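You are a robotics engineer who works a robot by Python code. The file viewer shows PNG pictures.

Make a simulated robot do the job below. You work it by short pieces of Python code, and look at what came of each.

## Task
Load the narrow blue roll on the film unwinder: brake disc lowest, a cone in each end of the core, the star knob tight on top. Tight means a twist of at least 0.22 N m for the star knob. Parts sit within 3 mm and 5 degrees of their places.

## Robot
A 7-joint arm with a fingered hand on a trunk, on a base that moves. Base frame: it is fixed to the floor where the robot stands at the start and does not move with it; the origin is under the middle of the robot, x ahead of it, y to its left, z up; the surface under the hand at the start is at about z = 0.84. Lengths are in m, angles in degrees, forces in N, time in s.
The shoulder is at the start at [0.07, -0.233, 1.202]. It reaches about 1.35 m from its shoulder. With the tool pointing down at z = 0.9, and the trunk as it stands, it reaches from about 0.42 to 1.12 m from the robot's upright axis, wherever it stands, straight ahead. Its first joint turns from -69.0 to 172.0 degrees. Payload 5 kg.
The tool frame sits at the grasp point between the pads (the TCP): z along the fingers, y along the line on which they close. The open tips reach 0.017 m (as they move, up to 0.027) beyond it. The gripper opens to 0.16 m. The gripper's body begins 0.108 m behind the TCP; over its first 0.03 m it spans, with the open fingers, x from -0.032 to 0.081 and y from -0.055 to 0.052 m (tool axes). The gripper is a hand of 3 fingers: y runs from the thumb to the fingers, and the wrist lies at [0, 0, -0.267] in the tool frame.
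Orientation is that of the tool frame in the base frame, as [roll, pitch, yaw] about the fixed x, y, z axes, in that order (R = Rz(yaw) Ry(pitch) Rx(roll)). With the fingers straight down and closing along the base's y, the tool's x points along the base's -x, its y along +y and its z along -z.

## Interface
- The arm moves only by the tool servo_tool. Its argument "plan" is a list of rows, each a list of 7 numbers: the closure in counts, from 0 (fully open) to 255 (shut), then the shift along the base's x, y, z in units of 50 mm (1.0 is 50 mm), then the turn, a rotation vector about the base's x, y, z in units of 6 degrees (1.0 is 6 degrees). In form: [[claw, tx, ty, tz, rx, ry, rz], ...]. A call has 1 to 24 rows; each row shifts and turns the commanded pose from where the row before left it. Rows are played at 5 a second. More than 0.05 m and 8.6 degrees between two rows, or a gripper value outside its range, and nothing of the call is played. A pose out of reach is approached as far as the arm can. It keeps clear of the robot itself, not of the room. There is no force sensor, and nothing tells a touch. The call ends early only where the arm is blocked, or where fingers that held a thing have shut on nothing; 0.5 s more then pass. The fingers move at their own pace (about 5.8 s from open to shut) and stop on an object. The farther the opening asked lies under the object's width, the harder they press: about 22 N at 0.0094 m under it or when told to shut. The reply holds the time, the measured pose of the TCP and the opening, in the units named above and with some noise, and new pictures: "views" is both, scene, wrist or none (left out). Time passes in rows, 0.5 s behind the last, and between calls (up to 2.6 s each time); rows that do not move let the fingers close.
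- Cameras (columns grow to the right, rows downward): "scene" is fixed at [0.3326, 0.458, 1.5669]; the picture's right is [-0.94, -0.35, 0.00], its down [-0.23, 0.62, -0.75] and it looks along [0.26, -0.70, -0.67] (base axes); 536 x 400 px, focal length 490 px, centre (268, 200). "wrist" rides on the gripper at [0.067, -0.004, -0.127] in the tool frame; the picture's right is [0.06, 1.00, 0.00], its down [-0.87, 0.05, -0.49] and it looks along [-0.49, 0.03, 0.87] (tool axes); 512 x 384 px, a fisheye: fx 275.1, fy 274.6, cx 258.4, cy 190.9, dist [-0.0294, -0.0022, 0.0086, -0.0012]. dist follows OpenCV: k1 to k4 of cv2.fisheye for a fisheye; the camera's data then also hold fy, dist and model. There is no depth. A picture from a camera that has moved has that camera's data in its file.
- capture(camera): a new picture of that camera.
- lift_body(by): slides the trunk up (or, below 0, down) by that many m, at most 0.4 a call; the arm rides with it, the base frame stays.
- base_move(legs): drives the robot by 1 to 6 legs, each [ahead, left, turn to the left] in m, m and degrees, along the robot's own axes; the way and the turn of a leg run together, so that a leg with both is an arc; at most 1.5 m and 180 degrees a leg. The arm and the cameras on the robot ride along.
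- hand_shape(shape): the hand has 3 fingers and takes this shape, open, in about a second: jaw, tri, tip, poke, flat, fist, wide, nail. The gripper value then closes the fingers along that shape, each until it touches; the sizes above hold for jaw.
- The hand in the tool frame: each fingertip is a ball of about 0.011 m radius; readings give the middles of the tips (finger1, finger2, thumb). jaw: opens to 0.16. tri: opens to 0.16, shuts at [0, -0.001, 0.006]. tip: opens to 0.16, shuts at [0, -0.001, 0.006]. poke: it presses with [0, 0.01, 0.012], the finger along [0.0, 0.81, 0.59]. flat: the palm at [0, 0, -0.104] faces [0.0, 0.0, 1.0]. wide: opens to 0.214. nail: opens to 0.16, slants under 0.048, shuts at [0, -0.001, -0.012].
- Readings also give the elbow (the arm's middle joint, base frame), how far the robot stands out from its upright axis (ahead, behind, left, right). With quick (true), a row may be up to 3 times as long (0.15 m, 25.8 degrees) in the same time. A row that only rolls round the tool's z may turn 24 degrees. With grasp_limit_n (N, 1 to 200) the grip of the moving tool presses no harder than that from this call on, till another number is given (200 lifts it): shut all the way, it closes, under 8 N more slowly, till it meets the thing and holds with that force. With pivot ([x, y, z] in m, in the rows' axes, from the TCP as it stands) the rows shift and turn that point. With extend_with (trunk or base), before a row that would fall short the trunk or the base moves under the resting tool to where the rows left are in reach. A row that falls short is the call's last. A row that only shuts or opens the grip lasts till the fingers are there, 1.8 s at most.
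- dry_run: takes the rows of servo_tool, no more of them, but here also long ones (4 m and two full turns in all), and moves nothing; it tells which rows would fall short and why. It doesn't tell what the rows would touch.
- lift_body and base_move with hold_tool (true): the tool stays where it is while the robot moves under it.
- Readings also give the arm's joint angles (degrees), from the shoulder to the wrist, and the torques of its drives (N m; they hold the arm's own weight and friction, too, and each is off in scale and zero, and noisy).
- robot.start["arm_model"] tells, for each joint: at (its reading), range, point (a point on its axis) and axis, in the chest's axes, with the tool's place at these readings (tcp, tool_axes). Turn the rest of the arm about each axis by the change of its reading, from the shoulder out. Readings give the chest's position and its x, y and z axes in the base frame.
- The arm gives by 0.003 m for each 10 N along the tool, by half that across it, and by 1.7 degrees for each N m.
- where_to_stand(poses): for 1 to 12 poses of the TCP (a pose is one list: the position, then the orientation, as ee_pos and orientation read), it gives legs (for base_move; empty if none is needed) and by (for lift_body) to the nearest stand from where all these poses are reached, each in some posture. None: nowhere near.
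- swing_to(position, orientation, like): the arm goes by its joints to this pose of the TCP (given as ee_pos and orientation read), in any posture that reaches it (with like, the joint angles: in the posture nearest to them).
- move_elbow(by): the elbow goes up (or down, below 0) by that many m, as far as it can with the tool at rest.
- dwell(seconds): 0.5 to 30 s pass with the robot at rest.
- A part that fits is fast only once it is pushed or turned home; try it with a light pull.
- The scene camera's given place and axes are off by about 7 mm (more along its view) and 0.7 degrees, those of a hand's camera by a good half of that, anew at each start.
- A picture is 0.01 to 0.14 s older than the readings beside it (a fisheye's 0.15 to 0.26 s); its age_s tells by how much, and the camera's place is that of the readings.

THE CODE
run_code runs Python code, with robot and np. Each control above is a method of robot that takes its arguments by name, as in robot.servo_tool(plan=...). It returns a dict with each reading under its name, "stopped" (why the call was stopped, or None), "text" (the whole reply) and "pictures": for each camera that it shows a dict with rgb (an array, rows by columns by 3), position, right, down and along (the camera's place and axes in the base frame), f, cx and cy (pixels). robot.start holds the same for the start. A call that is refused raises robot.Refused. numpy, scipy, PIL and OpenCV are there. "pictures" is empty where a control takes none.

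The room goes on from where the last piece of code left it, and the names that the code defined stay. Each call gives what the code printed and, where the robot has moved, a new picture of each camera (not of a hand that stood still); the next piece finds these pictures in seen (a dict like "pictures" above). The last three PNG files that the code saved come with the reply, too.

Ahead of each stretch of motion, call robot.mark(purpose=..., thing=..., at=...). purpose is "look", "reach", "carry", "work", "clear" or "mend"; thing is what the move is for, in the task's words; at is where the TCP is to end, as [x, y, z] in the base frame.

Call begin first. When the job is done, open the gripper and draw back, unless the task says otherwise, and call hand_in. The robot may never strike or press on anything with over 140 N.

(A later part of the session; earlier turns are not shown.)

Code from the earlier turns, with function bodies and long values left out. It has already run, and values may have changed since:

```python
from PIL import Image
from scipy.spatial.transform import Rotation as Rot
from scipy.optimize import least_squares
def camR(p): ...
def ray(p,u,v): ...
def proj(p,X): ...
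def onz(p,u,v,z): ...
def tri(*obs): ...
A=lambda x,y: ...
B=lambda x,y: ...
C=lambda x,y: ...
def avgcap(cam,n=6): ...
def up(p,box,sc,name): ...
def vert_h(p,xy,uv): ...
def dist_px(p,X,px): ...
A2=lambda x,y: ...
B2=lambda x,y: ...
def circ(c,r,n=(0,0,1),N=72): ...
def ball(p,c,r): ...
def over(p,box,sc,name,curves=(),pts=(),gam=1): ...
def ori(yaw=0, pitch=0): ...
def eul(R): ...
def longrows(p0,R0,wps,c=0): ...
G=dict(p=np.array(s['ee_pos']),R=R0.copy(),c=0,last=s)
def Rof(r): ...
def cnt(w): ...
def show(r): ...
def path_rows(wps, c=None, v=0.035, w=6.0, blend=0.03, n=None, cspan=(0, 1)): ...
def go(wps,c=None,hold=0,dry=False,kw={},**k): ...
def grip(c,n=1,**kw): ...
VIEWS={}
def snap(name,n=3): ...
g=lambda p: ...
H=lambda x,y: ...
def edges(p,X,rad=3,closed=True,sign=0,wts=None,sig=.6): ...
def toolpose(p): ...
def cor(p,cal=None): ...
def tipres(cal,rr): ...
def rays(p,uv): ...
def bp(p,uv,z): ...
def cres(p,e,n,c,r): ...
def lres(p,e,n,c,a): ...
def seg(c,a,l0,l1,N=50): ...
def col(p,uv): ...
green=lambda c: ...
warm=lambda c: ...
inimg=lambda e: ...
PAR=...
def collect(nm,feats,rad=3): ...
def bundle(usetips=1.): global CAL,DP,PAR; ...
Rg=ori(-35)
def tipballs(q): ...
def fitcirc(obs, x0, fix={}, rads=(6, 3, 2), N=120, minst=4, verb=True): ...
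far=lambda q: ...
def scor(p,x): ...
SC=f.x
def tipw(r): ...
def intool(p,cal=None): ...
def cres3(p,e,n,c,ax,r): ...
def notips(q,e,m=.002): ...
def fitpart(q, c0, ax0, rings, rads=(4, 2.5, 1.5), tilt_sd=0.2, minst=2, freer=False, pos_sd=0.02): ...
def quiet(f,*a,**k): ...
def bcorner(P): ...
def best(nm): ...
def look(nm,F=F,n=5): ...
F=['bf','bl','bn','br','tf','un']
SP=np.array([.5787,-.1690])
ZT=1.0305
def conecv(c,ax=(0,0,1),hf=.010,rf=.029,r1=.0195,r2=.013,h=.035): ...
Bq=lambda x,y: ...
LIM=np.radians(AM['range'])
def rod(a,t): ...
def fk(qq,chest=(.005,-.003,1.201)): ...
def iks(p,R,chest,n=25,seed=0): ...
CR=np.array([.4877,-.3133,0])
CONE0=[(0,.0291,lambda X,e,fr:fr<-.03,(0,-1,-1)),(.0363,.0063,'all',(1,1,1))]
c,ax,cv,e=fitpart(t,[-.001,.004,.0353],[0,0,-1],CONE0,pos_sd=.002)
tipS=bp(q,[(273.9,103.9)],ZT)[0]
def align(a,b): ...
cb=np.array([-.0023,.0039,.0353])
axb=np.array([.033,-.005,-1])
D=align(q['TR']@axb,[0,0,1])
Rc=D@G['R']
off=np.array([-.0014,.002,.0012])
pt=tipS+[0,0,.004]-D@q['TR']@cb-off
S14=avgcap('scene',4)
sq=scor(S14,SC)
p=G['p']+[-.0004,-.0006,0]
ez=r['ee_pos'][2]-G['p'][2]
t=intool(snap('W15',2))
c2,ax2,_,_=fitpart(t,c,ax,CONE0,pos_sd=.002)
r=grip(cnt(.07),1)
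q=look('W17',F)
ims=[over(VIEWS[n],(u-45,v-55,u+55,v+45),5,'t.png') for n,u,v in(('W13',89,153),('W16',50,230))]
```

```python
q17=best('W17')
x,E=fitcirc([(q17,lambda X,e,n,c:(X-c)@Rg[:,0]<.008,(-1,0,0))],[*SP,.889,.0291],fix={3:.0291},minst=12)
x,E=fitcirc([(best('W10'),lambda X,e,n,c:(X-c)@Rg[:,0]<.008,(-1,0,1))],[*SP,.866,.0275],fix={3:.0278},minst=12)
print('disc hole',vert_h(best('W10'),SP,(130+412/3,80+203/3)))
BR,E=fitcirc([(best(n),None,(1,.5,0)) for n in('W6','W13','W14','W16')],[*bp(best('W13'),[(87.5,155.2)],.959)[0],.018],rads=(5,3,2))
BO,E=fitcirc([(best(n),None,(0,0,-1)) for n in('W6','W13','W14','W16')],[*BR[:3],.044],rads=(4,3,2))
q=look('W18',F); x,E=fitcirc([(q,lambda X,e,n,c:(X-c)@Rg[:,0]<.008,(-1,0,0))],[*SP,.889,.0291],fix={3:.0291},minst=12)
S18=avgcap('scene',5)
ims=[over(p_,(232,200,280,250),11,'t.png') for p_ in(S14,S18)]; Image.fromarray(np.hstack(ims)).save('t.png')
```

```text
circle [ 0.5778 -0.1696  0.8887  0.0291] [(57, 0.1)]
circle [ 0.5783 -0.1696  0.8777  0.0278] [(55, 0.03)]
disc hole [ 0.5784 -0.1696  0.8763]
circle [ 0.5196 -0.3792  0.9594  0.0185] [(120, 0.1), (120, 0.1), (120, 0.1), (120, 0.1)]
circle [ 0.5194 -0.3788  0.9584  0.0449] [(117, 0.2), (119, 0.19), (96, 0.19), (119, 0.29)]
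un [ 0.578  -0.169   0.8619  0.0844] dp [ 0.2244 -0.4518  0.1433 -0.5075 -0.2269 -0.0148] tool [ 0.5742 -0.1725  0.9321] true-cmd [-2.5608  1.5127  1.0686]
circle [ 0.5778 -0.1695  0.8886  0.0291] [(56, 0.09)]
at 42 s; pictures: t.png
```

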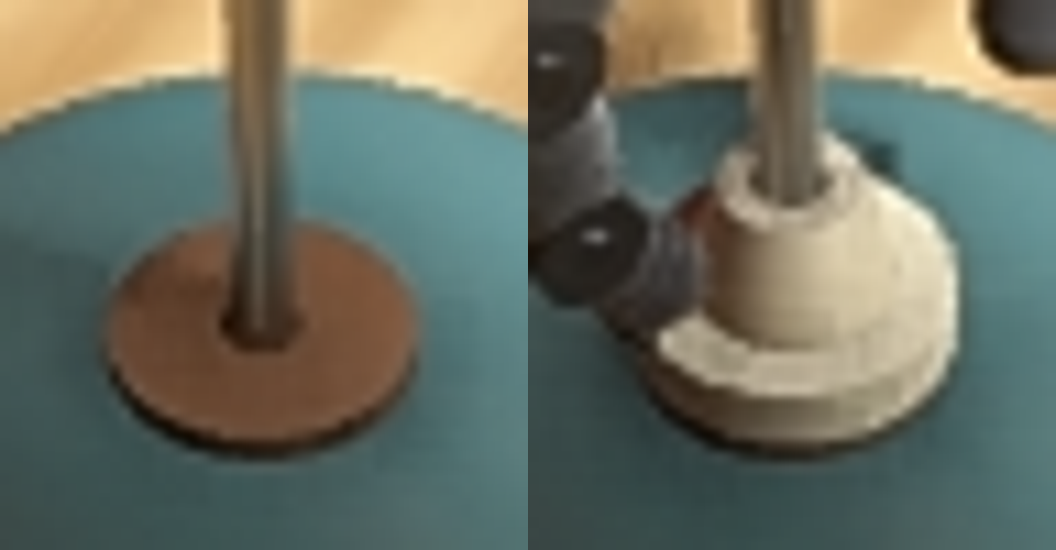

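```python
print('foot',vert_h(best('W0'),SP,C(207,216)),vert_h(best('W1'),SP,H(131,17)),vert_h(best('W5'),SP,(55,187)))
robot.mark(purpose='reach',thing='narrow blue roll',at=[.519,-.380,.937])
pr=np.array([.5195,-.379,0])-.001*Rg[:,1]-[-.0015,.002,0]
wps=[([.572,-.185,1.062],Rg),([.545,-.29,1.062],Rg),(pr+[0,0,1.02],Rg),(pr+[0,0,.995],Rg)]
go(wps+[(pr+[0,0,.935],Rg)],c=cnt(.118),v=.03,blend=.025,dry=True)
r=go(wps,c=cnt(.118),v=.03,blend=.025,hold=1)
F3=['bf','bn','br','tf','un']
q=look('W19',F3)
x,E=fitcirc([(q,None,(1,.5,0))],BR,fix={2:BR[2]})
over(q,(130,60,410,260),4,'a.png',[circ(BR[:3],BR[3]),circ(BO[:3],BO[3])])
```

```text
foot [ 0.5783 -0.169   0.8704] [ 0.5773 -0.1685  0.8717] [ 0.578  -0.1689  0.8744]
16 every row is in reach
fingertips at the last pose, as now bent (base frame): [[0.533, -0.334, 0.93], [0.558, -0.352, 0.93], [0.493, -0.418, 0.931]]
t 44.9 stopped None pos [0.5198, -0.3803, 0.9967] ori [-179.7, 0.0, 144.9] w 0.1161
  err mm [-0.6  1.5  1.7] deg [-0.25  0.17 -0.1 ] tips [[0.015, 0.0695, 0.0068], [-0.0147, 0.0692, 0.0074], [0.0008, -0.0716, 0.0048]]
  q [143.0, 62.1, -131.6, 135.4, -79.6, 20.6, 101.6] tau [23.57, -22.37, 15.17, -6.98, 0.47, 0.09, 0.29] chest [0.0035, -0.0066, 1.2012]
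un [ 0.5781 -0.1691  0.862   0.0843] dp [-0.3238  0.2262 -0.18    2.132   2.5656  0.2525] tool [ 0.5193 -0.3805  0.997 ] true-cmd [-1.0906  1.3438  2.0483]
circle [ 0.5203 -0.3782  0.9594  0.0189] [(120, 0.1)]
at 45 s; pictures: scene, wrist, a.png
```

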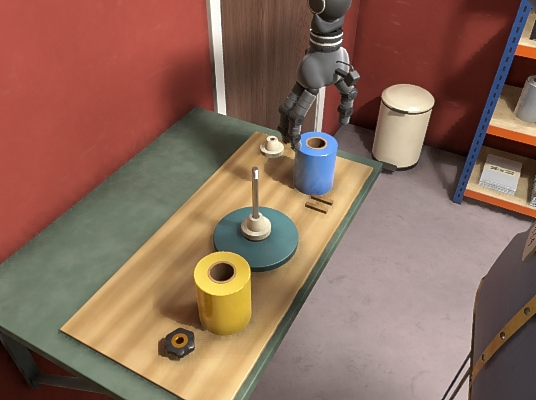

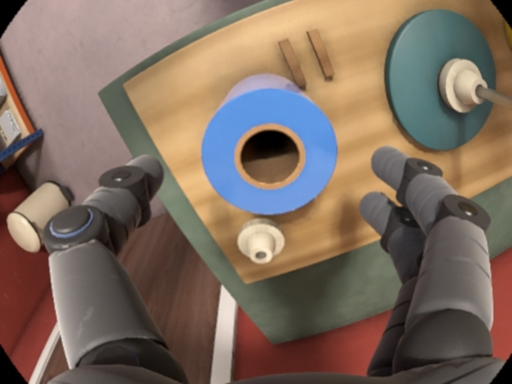

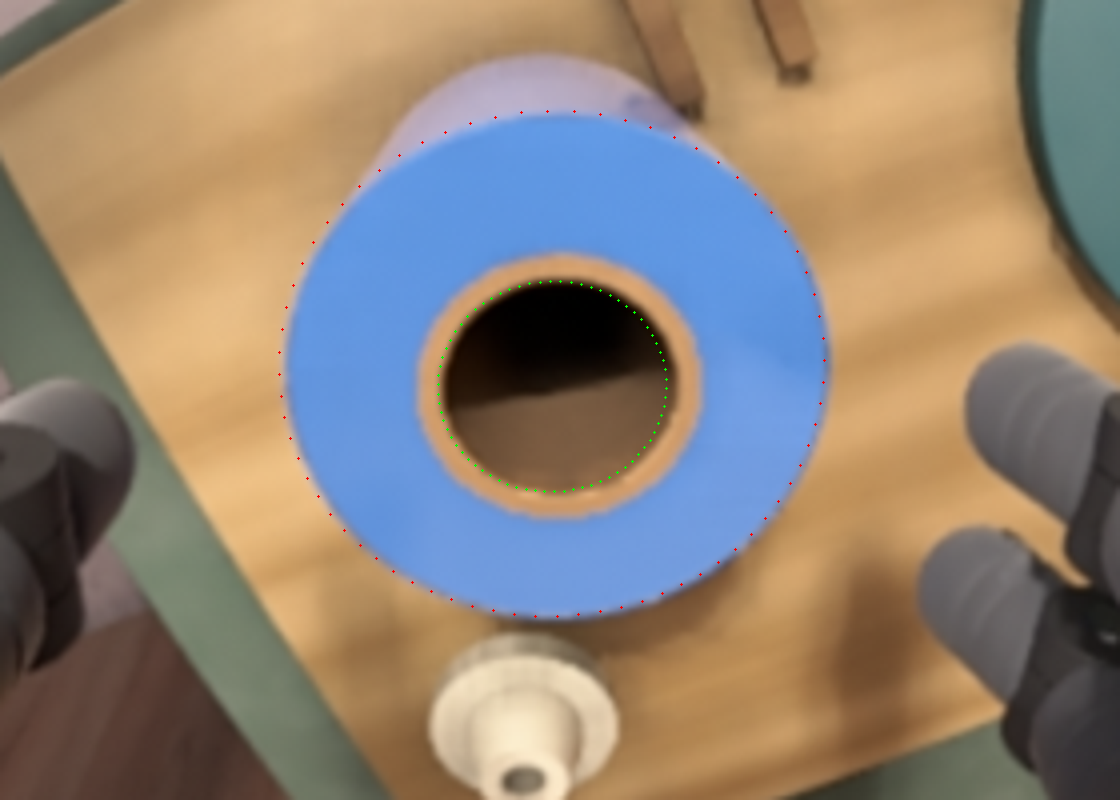

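```python
pr=np.array([.5203,-.3782,0])-.001*Rg[:,1]-[-.0013,.0016,0]
ps=np.r_[SP,0]-.001*Rg[:,1]-[-.0015,.0022,0]
r=robot.dry_run(plan=longrows(G['p'],G['R'],[(pr+[0,0,.935],Rg),(pr+[0,0,.98],Rg),([.555,-.28,1.13],Rg),(ps+[0,0,1.135],Rg),(ps+[0,0,.977],Rg)])); print(r['text'])
r=go([(pr+[0,0,.935],Rg)],c=cnt(.102),v=.025,hold=1)
r=grip(255,1,grasp_limit_n=25)
q=look('W20',F3); t=intool(VIEWS['W20'])
ROLL=[(0,.0447,'far',(0,0,-1)),(.001,.0189,'all',(1,.5,0))]
c,ax,cv,e=fitpart(t,[0,.001,-.0215],[0,0,-1],ROLL,rads=(6,3,2),pos_sd=.003); c20,ax20=c,ax
over(t,(150,90,400,320),4,'a.png',cv,e)
```

```text
every row is in reach
fingertips at the last pose, as now bent (base frame): [[0.606, -0.105, 0.971], [0.631, -0.122, 0.971], [0.538, -0.228, 0.974]]
t 46.3 stopped None pos [0.5199, -0.3781, 0.9364] ori [-179.7, 0.0, 144.9] w 0.1005
  err mm [-1.1  2.5  1.4] deg [-0.25  0.17 -0.1 ] tips [[0.0153, 0.0595, 0.0069], [-0.0155, 0.0586, 0.0053], [0.0, -0.061, 0.0046]]
  q [137.4, 62.2, -134.0, 136.2, -75.6, 13.5, 102.6] tau [24.95, -20.54, 14.87, -5.27, 0.49, 0.06, 0.29] chest [0.0035, -0.0057, 1.202]
t 47.9 stopped None pos [0.5199, -0.3783, 0.936] ori [-179.7, 0.0, 144.9] w 0.08
  err mm [-1.1  2.3  1. ] deg [-0.25  0.17 -0.1 ] tips [[0.0153, 0.0501, 0.006], [-0.0148, 0.0513, 0.0058], [0.0, -0.0528, 0.0049]]
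  q [137.4, 62.3, -134.0, 136.2, -75.6, 13.4, 102.6] tau [24.64, -20.98, 15.25, -5.08, 0.68, 0.09, 0.39] chest [0.0037, -0.0059, 1.202]
un [ 0.5782 -0.1691  0.8619  0.0843] dp [-0.4094  0.3804  0.257   0.4834 -0.2158 -0.2649] tool [ 0.5191 -0.3788  0.9358] true-cmd [-1.9198  1.7806  0.7803]
c [-0.0009  0.0002 -0.0229] ax [ 0.0014 -0.0027 -1.    ] dr [ 0. -0.] [(87, 0.1), (75, 0.11)]
at 48 s; pictures: scene, wrist, a.png
```

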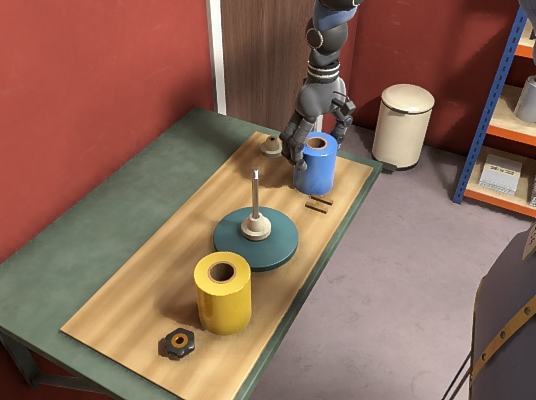

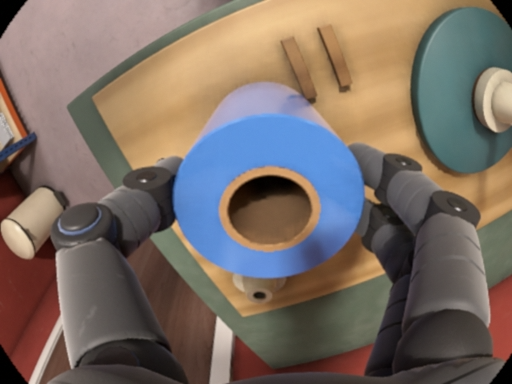

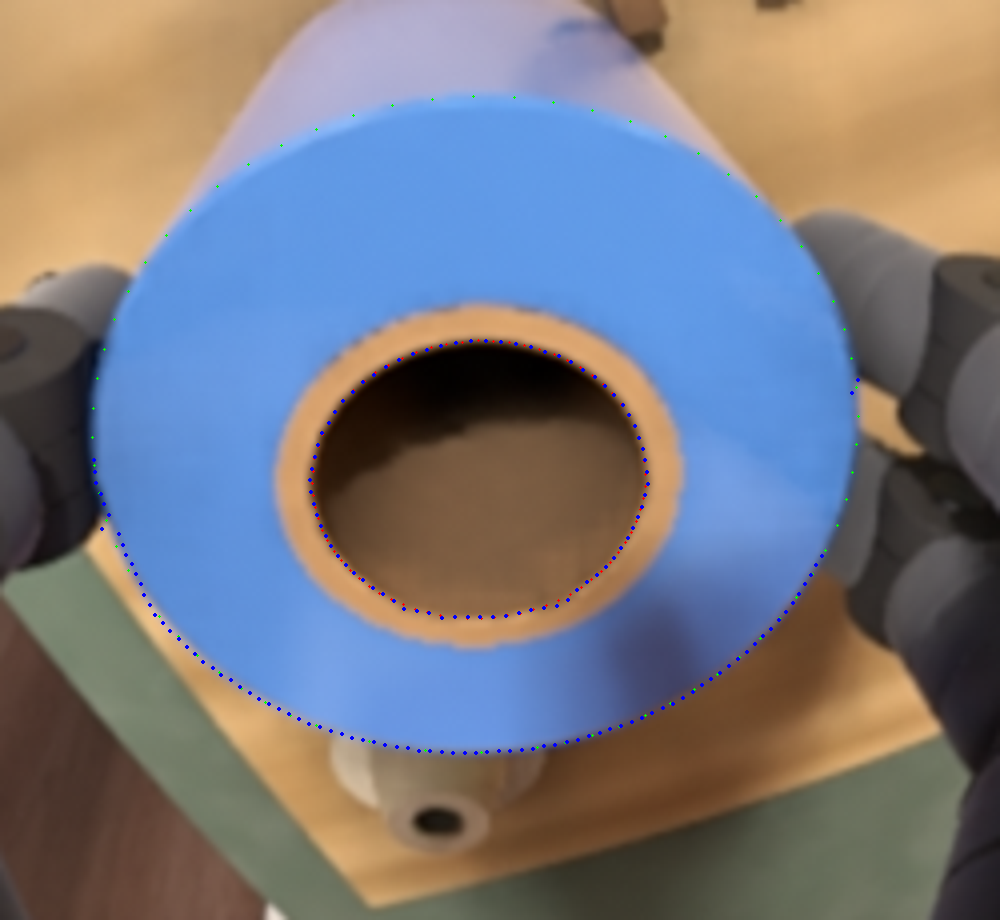

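```python
robot.mark(purpose='carry',thing='narrow blue roll',at=[.578,-.169,.976])
r=go([(pr+[0,0,.96],Rg)],v=.012)
t=intool(snap('W21',2)); c,ax,cv,e=fitpart(t,c20,ax20,ROLL,rads=(6,3,2),pos_sd=.01)
if np.linalg.norm(c-c20)<.003 and r['grip_width']>.075:
    ps=np.r_[SP,0]-Rg@(c-.11*ax)*[1,1,0]-[-.0013,.002,0]
    r=go([([.53,-.35,1.05],Rg),([.555,-.275,1.139],Rg),(ps+[0,0,1.137],Rg)],v=.025,blend=.025,hold=2)
    q=look('W22',F+['tl']); t=intool(VIEWS['W22']); c,ax,cv,e=fitpart(t,c,ax,ROLL,rads=(6,3,2),pos_sd=.01)
    print('top',q['T']+q['TR']@c,'bottom',q['T']+q['TR']@(c-.11*ax))
    S22=avgcap('scene',3); over(S22,(205,70,305,200),7,'c.png')
```

```text
t 49.2 stopped None pos [0.5198, -0.3785, 0.9624] ori [-179.8, 0.0, 144.9] w 0.0799
  err mm [-1.2  2.1  2.4] deg [-0.16  0.11 -0.1 ] tips [[0.0153, 0.0501, 0.006], [-0.0148, 0.0513, 0.0058], [0.0, -0.0528, 0.0049]]
  q [140.0, 62.1, -133.2, 136.1, -77.0, 16.4, 102.5] tau [25.54, -23.05, 16.15, -6.67, 0.33, 0.22, 0.3] chest [0.0038, -0.0059, 1.2018]
c [-0.0014  0.0005 -0.0224] ax [ 0.001  -0.0043 -1.    ] dr [-0.  0.] [(88, 0.11), (75, 0.18)]
t 52.7 stopped None pos [0.578, -0.1691, 1.1395] ori [-179.7, 0.0, 144.9] w 0.0799
  err mm [-0.2  1.8  2.5] deg [-0.25  0.17 -0.1 ] tips [[0.0153, 0.0501, 0.006], [-0.0148, 0.0513, 0.0058], [0.0, -0.0528, 0.0049]]
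  q [145.1, 36.3, -120.3, 125.5, -69.8, 37.7, 119.2] tau [32.19, -10.24, 15.42, -12.24, 0.66, 0.08, 0.26] chest [0.0038, -0.0045, 1.2016]
un [ 0.5782 -0.1692  0.8618  0.0844] dp [-0.0297  0.0189 -0.8491 -1.4938  0.9233 -0.0983] tool [ 0.5779 -0.1696  1.1383] true-cmd [-0.3369  1.3398  1.3202]
c [-0.0013  0.0004 -0.0226] ax [-0.004  -0.0051 -1.    ] dr [ 0. -0.] [(88, 0.11), (75, 0.19)]
top [ 0.5793 -0.1699  1.1609] bottom [ 0.5789 -0.1696  1.0509]
at 53 s; pictures: scene, wrist, c.png
```

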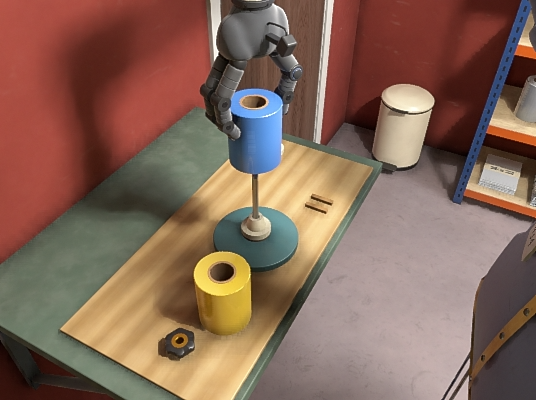

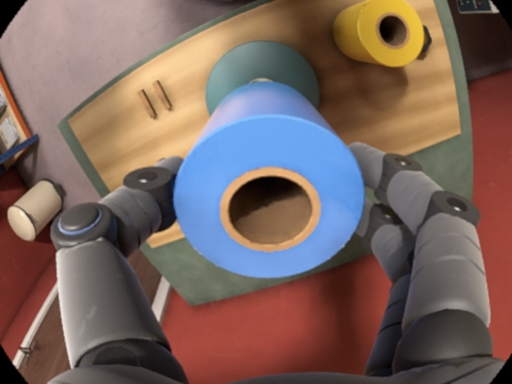

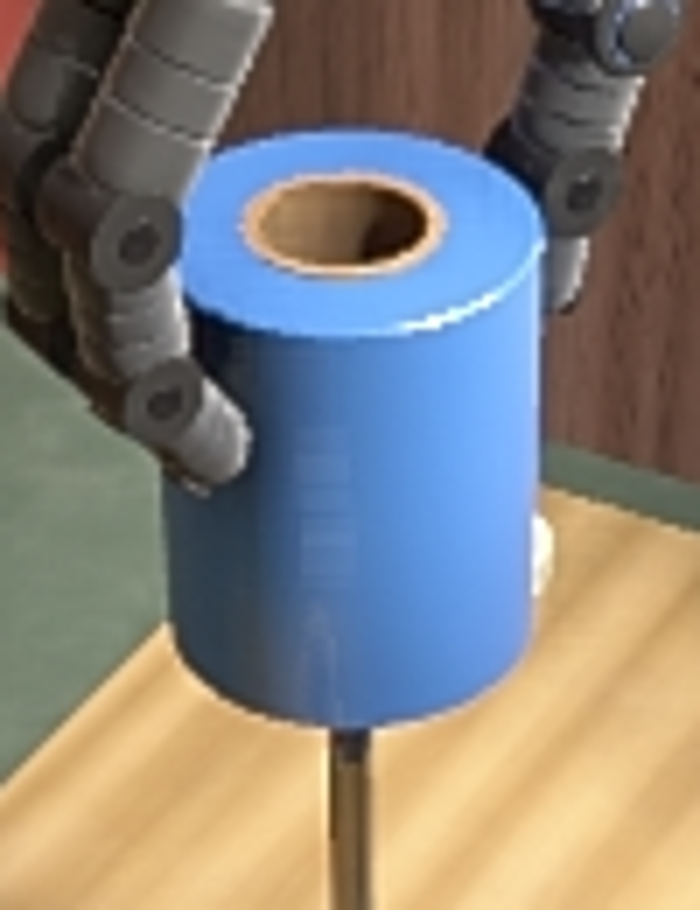

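```python
pe=np.array([G['p'][0]-.0002,G['p'][1],.9735])
zs=[1.125,1.103,1.078,1.053,1.031,1.014,1.002,.993,.986,.981,.977,.9745,.9735,.9735]
def rows_through(ps_,Rs_=None,cs=None):
    rows=[];p0=G['p'];Rp=G['R']
    for i,p_ in enumerate(ps_):
        R=Rp if Rs_ is None else Rs_[i]; c_=G['c'] if cs is None else cs[i]
        rows.append([float(x) for x in (c_,*((np.array(p_)-p0)/.05),*(np.degrees(Rot.from_matrix(R@Rp.T).as_rotvec())/6))]); p0=np.array(p_);Rp=R
    return rows,p0,Rp,c_
def play(ps_,Rs_=None,cs=None,**kw):
    rows,p_,R,c_=rows_through(ps_,Rs_,cs); r=robot.servo_tool(plan=rows,**kw); G.update(p=p_,R=R,c=c_); show(r); return r
r=play([[pe[0],pe[1],z] for z in zs])
q=look('W23',F); t=intool(VIEWS['W23']); c,ax,cv,e=fitpart(t,c,ax,ROLL,rads=(4,3,2),pos_sd=.01)
print('top',q['T']+q['TR']@c,'bottom',q['T']+q['TR']@(c-.11*ax))
S23=avgcap('scene',3); over(S23,(205,140,305,270),7,'c.png')
```

```text
t 55.6 stopped None pos [0.5788, -0.1687, 0.975] ori [-179.7, 0.0, 144.9] w 0.0799
  err mm [0.8 2.2 1.5] deg [-0.25  0.17 -0.1 ] tips [[0.0153, 0.0501, 0.006], [-0.0148, 0.0513, 0.0058], [0.0, -0.0528, 0.0049]]
  q [132.3, 35.9, -124.9, 131.0, -62.9, 20.2, 124.5] tau [33.75, -8.46, 13.54, -8.14, 0.52, -0.25, 0.29] chest [0.0038, -0.0044, 1.2017]
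un [ 0.5783 -0.1693  0.8618  0.0843] dp [-1.0171  0.2667  0.1326  0.5588 -0.3414  0.2983] tool [ 0.5767 -0.1687  0.9758] true-cmd [-1.2977  2.2187  2.3195]
c [-0.0009  0.0005 -0.0232] ax [ 0.0045  0.0078 -1.    ] dr [-0.      0.0001] [(88, 0.25), (66, 0.25)]
top [ 0.5778 -0.1688  0.999 ] bottom [ 0.5775 -0.1701  0.889 ]
at 56 s; pictures: scene, wrist, c.png
```

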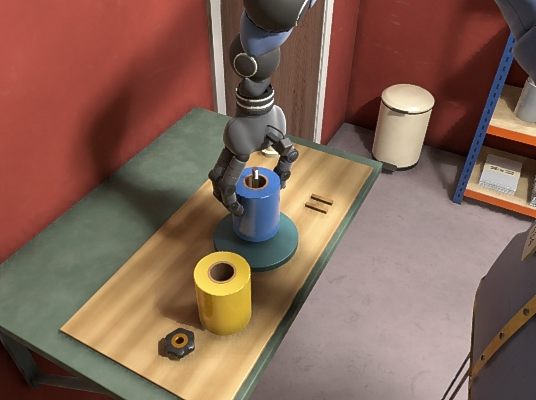

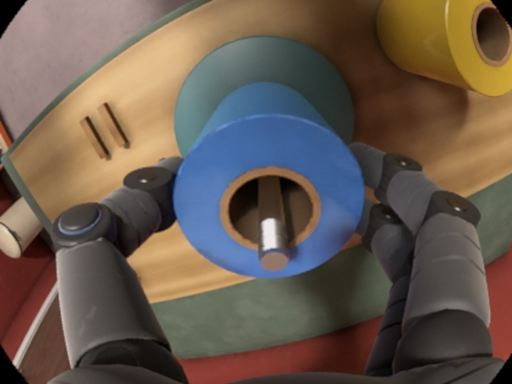

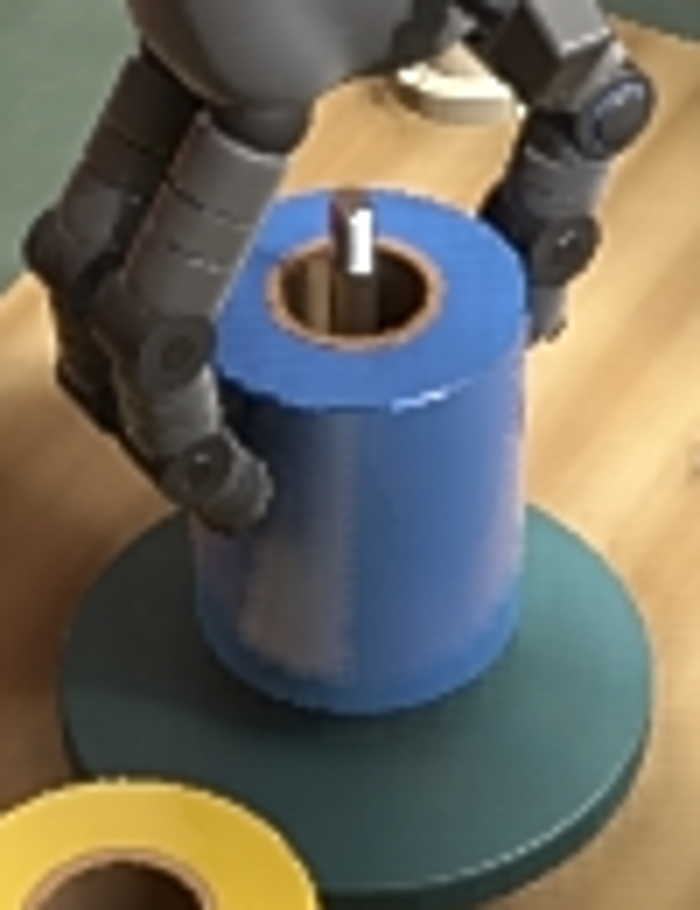

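```python
q19=best('W19');q20=best('W20');q11=best('W11')
c2t,er=tri((q19,130+523/4,60+779/4),(q20,150+438/4,90+820/4),(q11,119.5,186)); print('cone2 top',c2t,er)
C2,E=fitcirc([(q19,lambda X,e,n,c:(X-c)@Rg[:,0]>-.018,(0,-1,-1))],[*c2t[:2],.861,.029],fix={2:.861},rads=(3,2))
over(q20,(270,15,370,110),10,'a.png')
def follow(poses,q0,chest,w=1.):
    qq=q0.copy(); out=[]; mid=LIM.mean(1); half=(LIM[:,1]-LIM[:,0])/2
    for p_,R in poses:
        def res(x):
            a,b,_=fk(x,chest); return np.r_[(a-p_)*100,Rot.from_matrix(b@R.T).as_rotvec()*20,w*.3*((x-mid)/half)**5,.3*(x-qq)]
        f=least_squares(res,np.clip(qq,LIM[:,0]+1e-4,LIM[:,1]-1e-4),bounds=(LIM[:,0],LIM[:,1])); qq=f.x; out.append((qq,np.linalg.norm(f.fun[:3])*10,np.degrees(np.linalg.norm(f.fun[3:6])/20),fk(qq,chest)[2]))
    return out
qn=np.radians(G['last']['joint angles'])
for dz in(.15,.22,.3):
    ch=(.005,-.003,1.201+dz); tl=[0,0,-15,-30,-45,-60,-70,-82,-60,-30,0,25,40,51]
    poses=[(np.array([.65,-.46,.87]),ori(-8))]+[(CR+[0,0,.885],ori(-8,t_)) for t_ in tl[1:]]
    print('dz',dz)
    for t_,(qq,ep,ea,pts) in zip(tl,follow(poses,qn,ch)): print('  ',t_,np.round(np.degrees(qq)),round(ep,1),round(ea,1),'elbow',np.round(pts[3],2),'j5',np.round(pts[4],2))
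```

```text
cone2 top [ 0.6477 -0.4629  0.8844] [0.0004, 0.0001, 0.0004]
circle [ 0.6493 -0.4634  0.861   0.0292] [(86, 0.09)]
dz 0.15
   0 [ 108.   61. -131.  110.  -63.   -0.   55.] 0.0 0.0 elbow [ 0.36 -0.71  1.42] j5 [ 0.65 -0.46  1.23]
   0 [ 103.   58. -125.  136.  -68.  -12.   82.] 0.0 0.0 elbow [ 0.39 -0.69  1.41] j5 [ 0.51 -0.32  1.24]
   -15 [  99.   60. -124.  143.  -69.  -32.   87.] 0.1 0.0 elbow [ 0.38 -0.7   1.38] j5 [ 0.45 -0.31  1.23]
   -30 [ 109.   52. -147.  144.  -49.  -49.   83.] 23.9 4.3 elbow [ 0.42 -0.67  1.44] j5 [ 0.43 -0.32  1.2 ]
   -45 [  93.   44. -147.  144.  -60.  -87.  102.] 41.0 2.7 elbow [ 0.49 -0.61  1.35] j5 [ 0.38 -0.28  1.1 ]
   -60 [  83.   46. -147.  144.  -52. -112.   94.] 14.1 3.0 elbow [ 0.47 -0.62  1.28] j5 [ 0.33 -0.29  1.06]
   -70 [  54.   59. -107.  144.  -77. -115.   92.] 9.6 4.1 elbow [ 0.32 -0.7   1.16] j5 [ 0.33 -0.29  1.05]
   -82 [  42.   60.  -91.  144.  -84. -115.   91.] 18.5 15.0 elbow [ 0.28 -0.7   1.12] j5 [ 0.33 -0.29  1.06]
   -60 [  73.   54. -131.  144.  -64. -112.   94.] 14.3 3.1 elbow [ 0.4  -0.67  1.23] j5 [ 0.33 -0.29  1.06]
   -30 [ 109.   52. -147.  144.  -49.  -49.   83.] 23.9 4.3 elbow [ 0.42 -0.67  1.44] j5 [ 0.43 -0.32  1.2 ]
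   0 [ 107.   56. -131.  136.  -65.  -11.   82.] 0.0 0.0 elbow [ 0.4  -0.69  1.43] j5 [ 0.51 -0.32  1.24]
   25 [ 103.   51. -127.  121.  -70.   18.   72.] 0.0 0.0 elbow [ 0.44 -0.66  1.42] j5 [ 0.61 -0.32  1.22]
   40 [ 102.   45. -131.  111.  -73.   34.   65.] 0.0 0.0 elbow [ 0.48 -0.61  1.41] j5 [ 0.67 -0.32  1.18]
   51 [ 101.   39. -136.  103.  -75.   46.   57.] 0.0 0.0 elbow [ 0.52 -0.57  1.41] j5 [ 0.71 -0.31  1.14]
dz 0.22
   0 [ 101.   59. -131.  107.  -58.   -3.   53.] 0.0 0.0 elbow [ 0.38 -0.7   1.46] j5 [ 0.65 -0.46  1.23]
   0 [  94.   57. -124.  132.  -65.  -18.   78.] 0.0 0.0 elbow [ 0.4  -0.69  1.43] j5 [ 0.52 -0.32  1.24]
   -15 [  87.   60. -121.  138.  -65.  -39.   80.] 0.0 0.0 elbow [ 0.38 -0.7   1.39] j5 [ 0.46 -0.32  1.23]
   -30 [  77.   62. -118.  142.  -61.  -63.   77.] 0.1 0.0 elbow [ 0.35 -0.72  1.34] j5 [ 0.4  -0.32  1.19]
   -45 [  78.   51. -131.  142.  -74.  -88.  104.] 0.2 0.2 elbow [ 0.43 -0.65  1.32] j5 [ 0.37 -0.27  1.14]
   -60 [  67.   51. -129.  139.  -69. -111.  100.] 0.1 0.0 elbow [ 0.41 -0.65  1.26] j5 [ 0.33 -0.28  1.08]
   -70 [  77.   42. -147.  137.  -51. -115.   98.] 6.9 5.7 elbow [ 0.48 -0.59  1.3 ] j5 [ 0.33 -0.28  1.06]
   -82 [  78.   41. -147.  136.  -49. -115.   96.] 19.9 16.3 elbow [ 0.49 -0.59  1.3 ] j5 [ 0.34 -0.27  1.06]
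   -60 [  71.   49. -135.  139.  -65. -111.  100.] 0.1 0.0 elbow [ 0.43 -0.64  1.27] j5 [ 0.33 -0.28  1.08]
   -30 [  78.   62. -119.  142.  -60.  -63.   77.] 0.1 0.0 elbow [ 0.35 -0.71  1.35] j5 [ 0.4  -0.32  1.19]
   0 [  88.   59. -116.  132.  -69.  -19.   77.] 0.0 0.0 elbow [ 0.39 -0.7   1.4 ] j5 [ 0.52 -0.32  1.24]
   25 [  91.   52. -121.  116.  -72.   12.   69.] 0.0 0.0 elbow [ 0.44 -0.66  1.41] j5 [ 0.62 -0.33  1.22]
   40 [  93.   45. -127.  106.  -73.   29.   62.] 0.0 0.0 elbow [ 0.49 -0.61  1.42] j5 [ 0.68 -0.32  1.18]
   51 [  93.   38. -134.   98.  -74.   43.   56.] 0.0 0.0 elbow [ 0.53 -0.56  1.42] j5 [ 0.72 -0.31  1.14]
dz 0.3
   0 [  93.   56. -132.  102.  -51.   -5.   51.] 0.0 0.0 elbow [ 0.41 -0.68  1.5 ] j5 [ 0.66 -0.47  1.23]
   0 [  85.   56. -123.  126.  -59.  -23.   72.] 0.0 0.0 elbow [ 0.41 -0.68  1.45] j5 [ 0.52 -0.33  1.24]
   -15 [  76.   60. -118.  132.  -57.  -45.   70.] 0.0 0.0 elbow [ 0.37 -0.7   1.41] j5 [ 0.46 -0.33  1.22]
   -30 [  64.   65. -115.  135.  -31.  -66.   46.] 0.1 0.1 elbow [ 0.3  -0.73  1.37] j5 [ 0.38 -0.36  1.18]
   -45 [  26.   62. -101.  133.   70.  -62.  -53.] 0.3 0.3 elbow [ 0.2  -0.71  1.24] j5 [ 0.22 -0.33  1.06]
   -60 [  1.  56. -77. 129.  77. -40. -69.] 0.1 0.0 elbow [ 0.08 -0.68  1.16] j5 [ 0.17 -0.29  1.01]
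   -70 [-12.  51. -63. 125.  72. -25. -70.] 0.0 0.0 elbow [ 0.01 -0.65  1.13] j5 [ 0.15 -0.28  0.97]
   -82 [-20.  45. -54. 118.  69.  -8. -69.] 0.0 0.0 elbow [-0.05 -0.61  1.1 ] j5 [ 0.13 -0.27  0.92]
   -60 [-20.  49. -49. 129.  61. -37. -71.] 0.0 0.0 elbow [-0.04 -0.64  1.13] j5 [ 0.17 -0.29  1.01]
   -30 [ -2.  60. -36. 135. -46. -69.  25.] 0.4 0.4 elbow [ 0.09 -0.71  1.2 ] j5 [ 0.36 -0.38  1.16]
   0 [ 50.  60. -78. 124. -82. -29.  69.] 0.1 0.1 elbow [ 0.32 -0.7   1.31] j5 [ 0.53 -0.34  1.23]
   25 [  73.   52. -104.  109.  -78.    4.   64.] 0.0 0.0 elbow [ 0.42 -0.66  1.39] j5 [ 0.63 -0.33  1.21]
   40 [  82.   44. -121.   99.  -75.   24.   58.] 0.0 0.0 elbow [ 0.49 -0.6   1.42] j5 [ 0.69 -0.32  1.18]
   51 [  84.   37. -131.   90.  -74.   39.   52.] 0.0 0.0 elbow [ 0.53 -0.55  1.43] j5 [ 0.72 -0.31  1.14]
at 56 s; pictures: a.png
```

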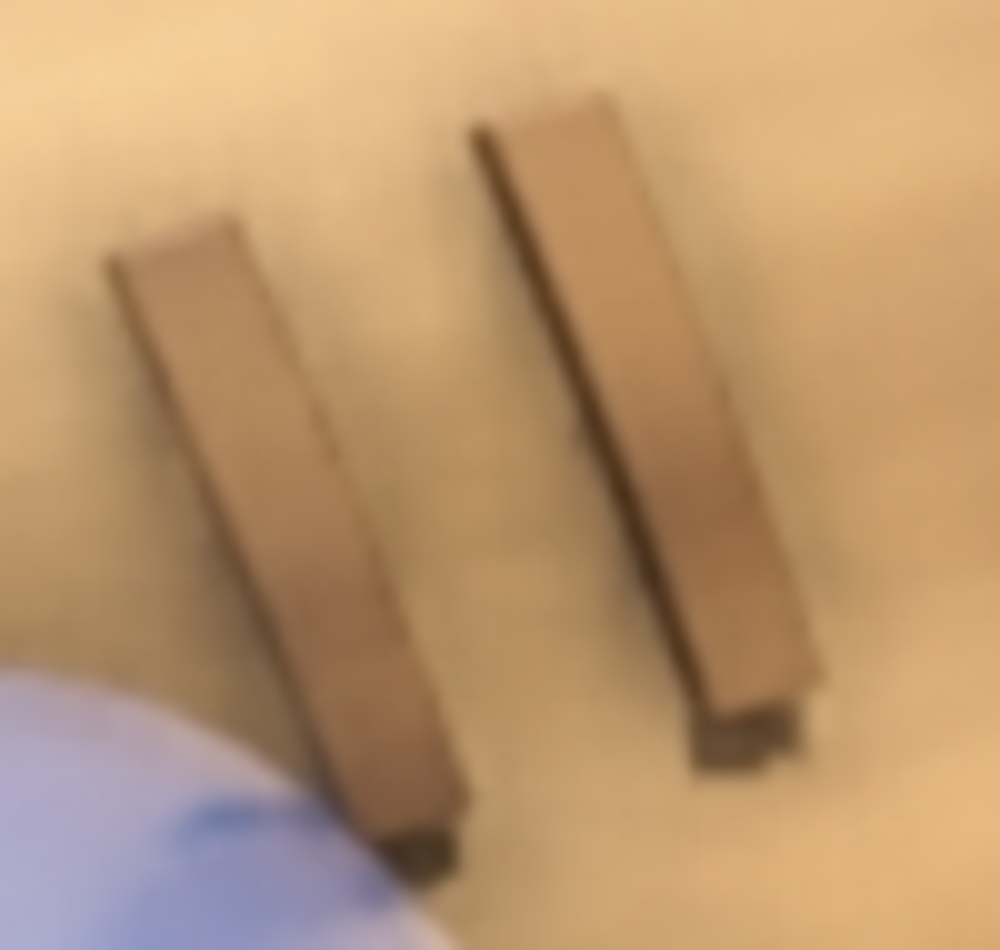

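```python
Z=lambda x,y:(270+x/10,15+y/10)
for z in(.855,.8565):
    b=bp(q20,[Z(490,125),Z(605,92),Z(822,683),Z(712,718),Z(120,258),Z(230,217),Z(470,808),Z(370,845)],z)
    a=PAR['ba'][0]; ex=np.array([np.cos(a),np.sin(a),0]); ey=np.array([-np.sin(a),np.cos(a),0]); print(b.mean(0),np.round((b-b.mean(0))@ex*1e3,1),np.round((b-b.mean(0))@ey*1e3,1))
print(tri((q20,*Z(605,92)),(best('W10'),*Bq(815,80))),tri((q20,*Z(230,217)),(best('W10'),*Bq(683,190))))
import time; t0=time.time()
for dx,dy,dz in[(-.15,0,0),(-.25,0,0),(-.15,0,.15),(-.25,0,.15),(-.15,-.2,0),(-.15,-.2,.15),(0,-.3,0),(0,-.3,.15),(-.1,-.35,.1),(-.15,.2,.1)]:
    ch=(.005+dx,-.003+dy,1.201+dz); tl=[0,0,-25,-50,-70,-82,-50,-25,0,30,51]
    poses=[(np.array([.65,-.46,.87]),ori(-8))]+[(CR+[0,0,.885],ori(-8,t_)) for t_ in tl[1:]]
    o=follow(poses,qn,ch); print((dx,dy,dz),'maxerr',round(max(x[1] for x in o),1),round(max(x[2] for x in o),1))
    for i in(1,3,5,10): print('    ',tl[i],np.round(np.degrees(o[i][0])),round(o[i][2],1),'elbow',np.round(o[i][3][3],2))
print(time.time()-t0)
```

```text
[ 0.4875 -0.3126  0.855 ] [-24.9 -24.7  24.7  24.5 -24.5 -24.6  24.7  24.7] [ 10.4  19.8  19.6  10.  -19.4 -10.6 -10.7 -19.1]
[ 0.4873 -0.3129  0.8565] [-24.7 -24.5  24.5  24.3 -24.3 -24.4  24.6  24.6] [ 10.4  19.7  19.4   9.9 -19.3 -10.6 -10.6 -18.9]
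(array([ 0.4659, -0.2899,  0.8564]), [0.0001, 0.0001]) (array([ 0.4616, -0.3198,  0.856 ]), [0.0001, 0.0001])
(-0.15, 0, 0) maxerr 12.2 2.7
     0 [ 121.   50. -127.  122.  -70.   10.   75.] 0.0 elbow [ 0.26 -0.65  1.38]
     -50 [ 120.   50. -139.  144.  -62.  -57.   93.] 1.3 elbow [ 0.26 -0.65  1.37]
     -82 [  92.   53. -131.  143.  -62. -111.   89.] 0.0 elbow [ 0.28 -0.66  1.2 ]
     51 [ 114.   26. -147.   87.  -84.   65.   39.] 2.7 elbow [ 0.4  -0.46  1.39]
(-0.25, 0, 0) maxerr 13.9 10.4
     0 [ 118.   44. -127.  108.  -68.   14.   68.] 0.0 elbow [ 0.2  -0.6   1.38]
     -50 [ 106.   56. -120.  133.  -62.  -53.   77.] 0.0 elbow [ 0.15 -0.68  1.28]
     -82 [ 100.   44. -136.  133.  -69. -101.  104.] 0.0 elbow [ 0.24 -0.61  1.25]
     51 [ 112.   22. -147.   75.  -84.   66.   35.] 10.4 elbow [ 0.32 -0.43  1.37]
(-0.15, 0, 0.15) maxerr 2.8 2.4
     0 [ 104.   50. -124.  118.  -65.   -2.   72.] 0.0 elbow [ 0.3  -0.65  1.43]
     -50 [  85.   64. -124.  136.  -18.  -73.   36.] 0.3 elbow [ 0.19 -0.73  1.31]
     -82 [  87.   38. -147.  130.  -53. -115.  101.] 2.4 elbow [ 0.37 -0.56  1.3 ]
     51 [ 100.   23. -147.   78.  -79.   62.   39.] 0.1 elbow [ 0.44 -0.43  1.42]
(-0.25, 0, 0.15) maxerr 8.7 6.8
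     0 [ 103.   44. -124.  104.  -64.    4.   66.] 0.0 elbow [ 0.24 -0.6   1.43]
     -50 [  87.   59. -119.  126.  -31.  -64.   47.] 0.1 elbow [ 0.14 -0.7   1.32]
     -82 [ 31.  53. -85. 119.  76. -41. -63.] 0.0 elbow [ 0.01 -0.66  1.04]
     51 [  98.   18. -147.   63.  -84.   64.   30.] 6.8 elbow [ 0.36 -0.39  1.4 ]
(-0.15, -0.2, 0) maxerr 27.2 21.5
     0 [ 117.   30. -121.  121.  -64.   12.   95.] 0.0 elbow [ 0.37 -0.69  1.42]
     -50 [ 123.   -1. -140.  142.  -75.  -44.  151.] 0.1 elbow [ 0.41 -0.4   1.48]
     -82 [ 123.  -20. -147.  140.  -84.  -40.  172.] 21.5 elbow [ 0.37 -0.22  1.46]
     51 [ 112.   14. -140.   88.  -70.   72.   62.] 0.0 elbow [ 0.44 -0.55  1.39]
(-0.15, -0.2, 0.15) maxerr 84.6 58.7
     0 [ 102.   30. -122.  117.  -62.   -1.   92.] 0.0 elbow [ 0.42 -0.68  1.44]
     -50 [ 103.   -4. -147.  132.  -84.  -56.  159.] 0.4 elbow [ 0.47 -0.38  1.45]
     -82 [  87.   17. -147.  128.  -10. -115.   65.] 3.7 elbow [ 0.46 -0.58  1.3 ]
     51 [   5.  -12.   -1.  118.    0. -115.  -74.] 58.7 elbow [ 0.01 -0.31  0.81]
(0, -0.3, 0) maxerr 51.3 31.9
     0 [ 118.   19. -115.  135.  -61.    8.  120.] 0.0 elbow [ 0.55 -0.69  1.44]
     -50 [ 125.  -23. -123.  144.  -82.  -17.  172.] 8.1 elbow [ 0.49 -0.29  1.48]
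     -82 [ 127.  -23. -126.  144.  -84.  -21.  172.] 31.9 elbow [ 0.49 -0.29  1.49]
     51 [ 106.   22. -120.  109.  -59.   58.   95.] 0.0 elbow [ 0.59 -0.72  1.34]
(0, -0.3, 0.15) maxerr 48.8 37.5
     0 [ 101.   17. -120.  130.  -62.   -8.  116.] 0.0 elbow [ 0.61 -0.67  1.45]
     -50 [ 106.  -23. -138.  139.  -84.  -37.  172.] 9.9 elbow [ 0.56 -0.29  1.47]
     -82 [ 107.  -23. -142.  137.  -84.  -41.  172.] 37.5 elbow [ 0.56 -0.29  1.47]
     51 [  92.   20. -121.  102.  -63.   48.   87.] 0.0 elbow [ 0.61 -0.7   1.36]
(-0.1, -0.35, 0.1) maxerr 35.3 28.1
     0 [ 107.   14. -118.  118.  -61.    4.  109.] 0.0 elbow [ 0.5  -0.69  1.45]
     -50 [ 112.  -23. -137.  132.  -84.  -36.  169.] 0.2 elbow [ 0.45 -0.34  1.47]
     -82 [ 112.  -23. -141.  131.  -84.  -43.  169.] 28.1 elbow [ 0.45 -0.34  1.47]
     51 [  99.   10. -125.   87.  -64.   61.   80.] 0.0 elbow [ 0.52 -0.65  1.37]
(-0.15, 0.2, 0.1) maxerr 13.7 10.6
     0 [ 113.   67. -128.  111.  -72.    3.   49.] 0.0 elbow [ 0.15 -0.54  1.38]
     -50 [  89.   91. -119.  132.  -14.  -47.   14.] 0.1 elbow [-0.06 -0.6   1.28]
     -82 [  47.   79. -111.  126.   73.  -32.  -41.] 0.0 elbow [ 0.01 -0.58  1.2 ]
     51 [ 107.   40. -147.   79.  -84.   49.   28.] 10.6 elbow [ 0.35 -0.38  1.41]
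2.9398434162139893
at 56 s; pictures: none, as the robot has not moved
```

```python
CR=np.array([.4873,-.3129,0]); K2=np.array([.6488,-.4632,0])
def tryseq(dx,dy,dz,a,b,e):
    o=np.array([-dx,-dy,-dz])
    w=[(K2+[0,0,.95],ori(-8,a)),(K2+[0,0,.88],ori(-8,a)),((K2+CR)/2+[0,0,.93],ori(-8,(a+b)/2)),(CR+[0,0,.92],ori(-8,b)),(CR+[-.015*np.sign(-b),0,.886],ori(-8,b)),(CR+[-.02*np.sign(-b),0,.94],ori(-8,b*.7)),(CR+[0,0,.95],ori(-8,0)),(CR+[.02*np.sign(e),0,.91],ori(-8,e)),(CR+[.01*np.sign(e),0,.885],ori(-8,e)),(CR+[0,0,.95],ori(-8,e*.7)),([.578,-.2,1.07],ori(-20,0))]
    t=robot.dry_run(plan=longrows(G['p'],G['R'],[(np.array(p_)+o,R) for p_,R in w],c=200))['text'].split('\n')[0]
    print((dx,dy,dz),(a,b,e),t.split('; the last')[0].split('; with ext')[0].replace('(1 is at the shoulder)',''))
for dz in(.15,.22,.28,.34):
    for a,b,e in[(25,-58,51),(8,-74,51),(-25,56,-40),(-25,56,-51)]: tryseq(0,0,dz,a,b,e)
for dx,dy,dz in[(-.16,0,0),(-.16,0,.08),(-.2,0,0),(-.2,-.05,.05),(-.25,0,0)]:
    for a,b,e in[(25,-60,45),(8,-74,45)]: tryseq(dx,dy,dz,a,b,e)
```

```text
(0, 0, 0.15) (25, -58, 51) would fall short: row 4, 5, 6, 7 (row 4: joint 4 at its end ; short by 0.079 m and 30.0 degrees; another posture of the arm reaches the last pose
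(0, 0, 0.15) (8, -74, 51) would fall short: row 4, 5, 6, 7 (row 4: joint 4 at its end ; short by 0.101 m and 38.0 degrees; another posture of the arm reaches the last pose
(0, 0, 0.15) (-25, 56, -40) would fall short: row 8, 9, 10, 11 (row 8: joint 3, 4 at its end ; short by 0.036 m and 32.0 degrees; another posture of the arm reaches the last pose
(0, 0, 0.15) (-25, 56, -51) would fall short: row 8, 9, 10, 11 (row 8: joint 4 at its end ; short by 0.039 m and 44.0 degrees; another posture of the arm reaches the last pose
(0, 0, 0.22) (25, -58, 51) would fall short: row 4, 5, 6, 7, 8 (row 4: joint 4 at its end ; short by 0.043 m and 16.0 degrees; another posture of the arm reaches the last pose
(0, 0, 0.22) (8, -74, 51) would fall short: row 4, 6, 7, 8, 9, 10, 11 (row 4: the arm can't take that pose from this posture; short by 0.078 m and 29.0 degrees; another posture of the arm reaches the last pose
(0, 0, 0.22) (-25, 56, -40) would fall short: row 8, 9, 10, 11 (row 8: joint 4 at its end ; short by 0.027 m and 24.0 degrees; another posture of the arm reaches the last pose
(0, 0, 0.22) (-25, 56, -51) would fall short: row 8, 9, 10, 11 (row 8: joint 3, 4 at its end ; short by 0.03 m and 34.0 degrees; another posture of the arm reaches the last pose
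(0, 0, 0.28) (25, -58, 51) would fall short: row 6, 7, 8, 9, 10, 11 (row 6: joint 4 at its end ; short by 0.003 m and 1.0 degrees; another posture of the arm reaches the last pose
(0, 0, 0.28) (8, -74, 51) would fall short: row 7, 8, 9, 10, 11 (row 7: joint 4 at its end ; short by 0.019 m and 44.0 degrees; another posture of the arm reaches the last pose
(0, 0, 0.28) (-25, 56, -40) would fall short: row 8, 9 (row 8: joint 4 at its end ; short by 0.007 m and 7.0 degrees; another posture of the arm reaches the last pose
(0, 0, 0.28) (-25, 56, -51) would fall short: row 8, 9, 10 (row 8: joint 4 at its end ; short by 0.014 m and 16.0 degrees; another posture of the arm reaches the last pose
(0, 0, 0.34) (25, -58, 51) would fall short: row 7 (row 7: the arm can't take that pose from this posture; short by 0.018 m and 33.0 degrees; another posture of the arm reaches the last pose
(0, 0, 0.34) (8, -74, 51) would fall short: row 7 (row 7: the arm can't take that pose from this posture; short by 0.015 m and 36.0 degrees; another posture of the arm reaches the last pose
(0, 0, 0.34) (-25, 56, -40) would fall short: row 8 (row 8: the arm can't take that pose from this posture; short by 0.008 m and 7.0 degrees; another posture of the arm reaches the last pose
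(0, 0, 0.34) (-25, 56, -51) would fall short: row 8, 11 (row 8: the arm can't take that pose from this posture; short by 0.014 m and 15.0 degrees; another posture of the arm reaches the last pose
(-0.16, 0, 0) (25, -60, 45) would fall short: row 1, 4, 5, 6 (row 1: joint 3, 5 at its end ; short by 0.019 m and 2.0 degrees; another posture of the arm reaches the last pose
(-0.16, 0, 0) (8, -74, 45) would fall short: row 4, 5, 6, 7 (row 4: joint 4 at its end ; short by 0.042 m and 15.0 degrees; another posture of the arm reaches the last pose
(-0.16, 0, 0.08) (25, -60, 45) would fall short: row 6, 7, 8, 9, 10, 11 (row 6: joint 4 at its end ; short by 0.044 m and 15.0 degrees; another posture of the arm reaches the last pose
(-0.16, 0, 0.08) (8, -74, 45) would fall short: row 4, 5, 6, 7, 8, 9, 10, 11 (row 4: the arm can't take that pose from this posture; short by 0.042 m and 15.0 degrees; another posture of the arm reaches the last pose
(-0.2, 0, 0) (25, -60, 45) would fall short: row 1, 2, 8, 9 (row 1: joint 3, 5 at its end ; short by 0.038 m and 4.0 degrees; another posture of the arm reaches the last pose
(-0.2, 0, 0) (8, -74, 45) would fall short: row 6, 7, 8, 9, 10, 11 (row 6: joint 4 at its end ; short by 0.042 m and 17.0 degrees; another posture of the arm reaches the last pose
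(-0.2, -0.05, 0.05) (25, -60, 45) would fall short: row 5 (row 5: joint 3, 5 at its end ; short by 0.037 m and 1.0 degrees; another posture of the arm reaches the last pose
(-0.2, -0.05, 0.05) (8, -74, 45) would fall short: row 4, 5, 6 (row 4: joint 3, 5 at its end ; short by 0.031 m and 11.0 degrees; another posture of the arm reaches the last pose
(-0.25, 0, 0) (25, -60, 45) would fall short: row 1, 2, 8, 9, 10 (row 1: joint 3, 5 at its end ; short by 0.062 m and 6.0 degrees; another posture of the arm reaches the last pose
(-0.25, 0, 0) (8, -74, 45) would fall short: row 4, 7, 8, 9, 10, 11 (row 4: the arm can't take that pose from this posture; short by 0.019 m and 7.0 degrees; another posture of the arm reaches the last pose
at 56 s; pictures: scene, wrist
```

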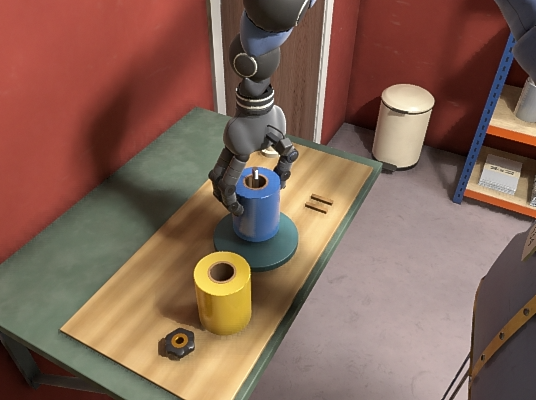

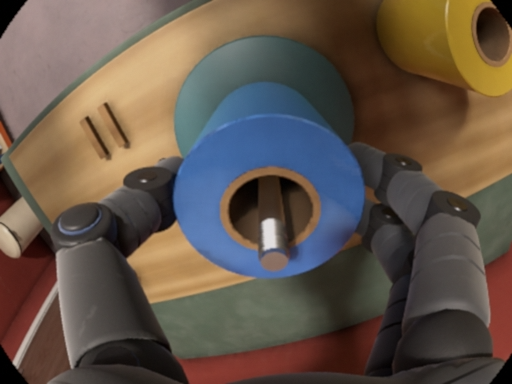

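```python
def oril(t,l,yaw=-8): return ori(yaw,t)@Rot.from_euler('x',-l,degrees=True).as_matrix()
def tryseq2(dx,dz,a,b,e,L):
    o=np.array([-dx,0,-dz])
    w=[(K2+[0,0,.93],oril(a,0)),(K2+[0,0,.87],oril(a,0)),([.59,-.42,.94],oril(-25,L*.8)),([.53,-.37,.95],oril(-52,L)),(CR+[0,-.01,.92],oril(b+4,L*.3)),(CR+[0,0,.886],oril(b,0)),(CR+[-.02,-.015,.94],oril(b+4,L*.3)),([.50,-.36,.97],oril(-48,L)),([.53,-.37,.97],oril(-15,L)),([.53,-.35,.96],oril(20,L*.5)),(CR+[.02,0,.91],oril(e,0)),(CR+[.01,0,.885],oril(e,0)),(CR+[0,0,.95],oril(e*.7,0)),([.578,-.2,1.07],ori(-20,0))]
    t=robot.dry_run(plan=longrows(G['p'],G['R'],[(np.array(p_)+o,R) for p_,R in w],c=200))['text'].split('\n')[0]
    print((dx,dz),(a,b,e,L),t.split('; the last')[0].split('; with ext')[0].split('; another')[0].replace('(1 is at the shoulder)',''))
for dz in(.24,.29,.33):
    for a,b,e in[(25,-62,51),(8,-76,51),(0,-84,51),(25,-80,51)]:
        for L in(20,32): tryseq2(0,dz,a,b,e,L)
```

```text
(0, 0.24) (25, -62, 51, 20) would fall short: row 7, 8, 9, 10, 11 (row 7: joint 4 at its end ; short by 0.005 m and 1.0 degrees
(0, 0.24) (25, -62, 51, 32) every row is in reach
(0, 0.24) (8, -76, 51, 20) every row is in reach
(0, 0.24) (8, -76, 51, 32) every row is in reach
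(0, 0.24) (0, -84, 51, 20) every row is in reach
(0, 0.24) (0, -84, 51, 32) every row is in reach
(0, 0.24) (25, -80, 51, 20) every row is in reach
(0, 0.24) (25, -80, 51, 32) every row is in reach
(0, 0.29) (25, -62, 51, 20) every row is in reach
(0, 0.29) (25, -62, 51, 32) every row is in reach
(0, 0.29) (8, -76, 51, 20) every row is in reach
(0, 0.29) (8, -76, 51, 32) every row is in reach
(0, 0.29) (0, -84, 51, 20) every row is in reach
(0, 0.29) (0, -84, 51, 32) every row is in reach
(0, 0.29) (25, -80, 51, 20) every row is in reach
(0, 0.29) (25, -80, 51, 32) every row is in reach
(0, 0.33) (25, -62, 51, 20) every row is in reach
(0, 0.33) (25, -62, 51, 32) every row is in reach
(0, 0.33) (8, -76, 51, 20) every row is in reach
(0, 0.33) (8, -76, 51, 32) every row is in reach
(0, 0.33) (0, -84, 51, 20) every row is in reach
(0, 0.33) (0, -84, 51, 32) every row is in reach
(0, 0.33) (25, -80, 51, 20) every row is in reach
(0, 0.33) (25, -80, 51, 32) every row is in reach
at 56 s; pictures: scene, wrist
```

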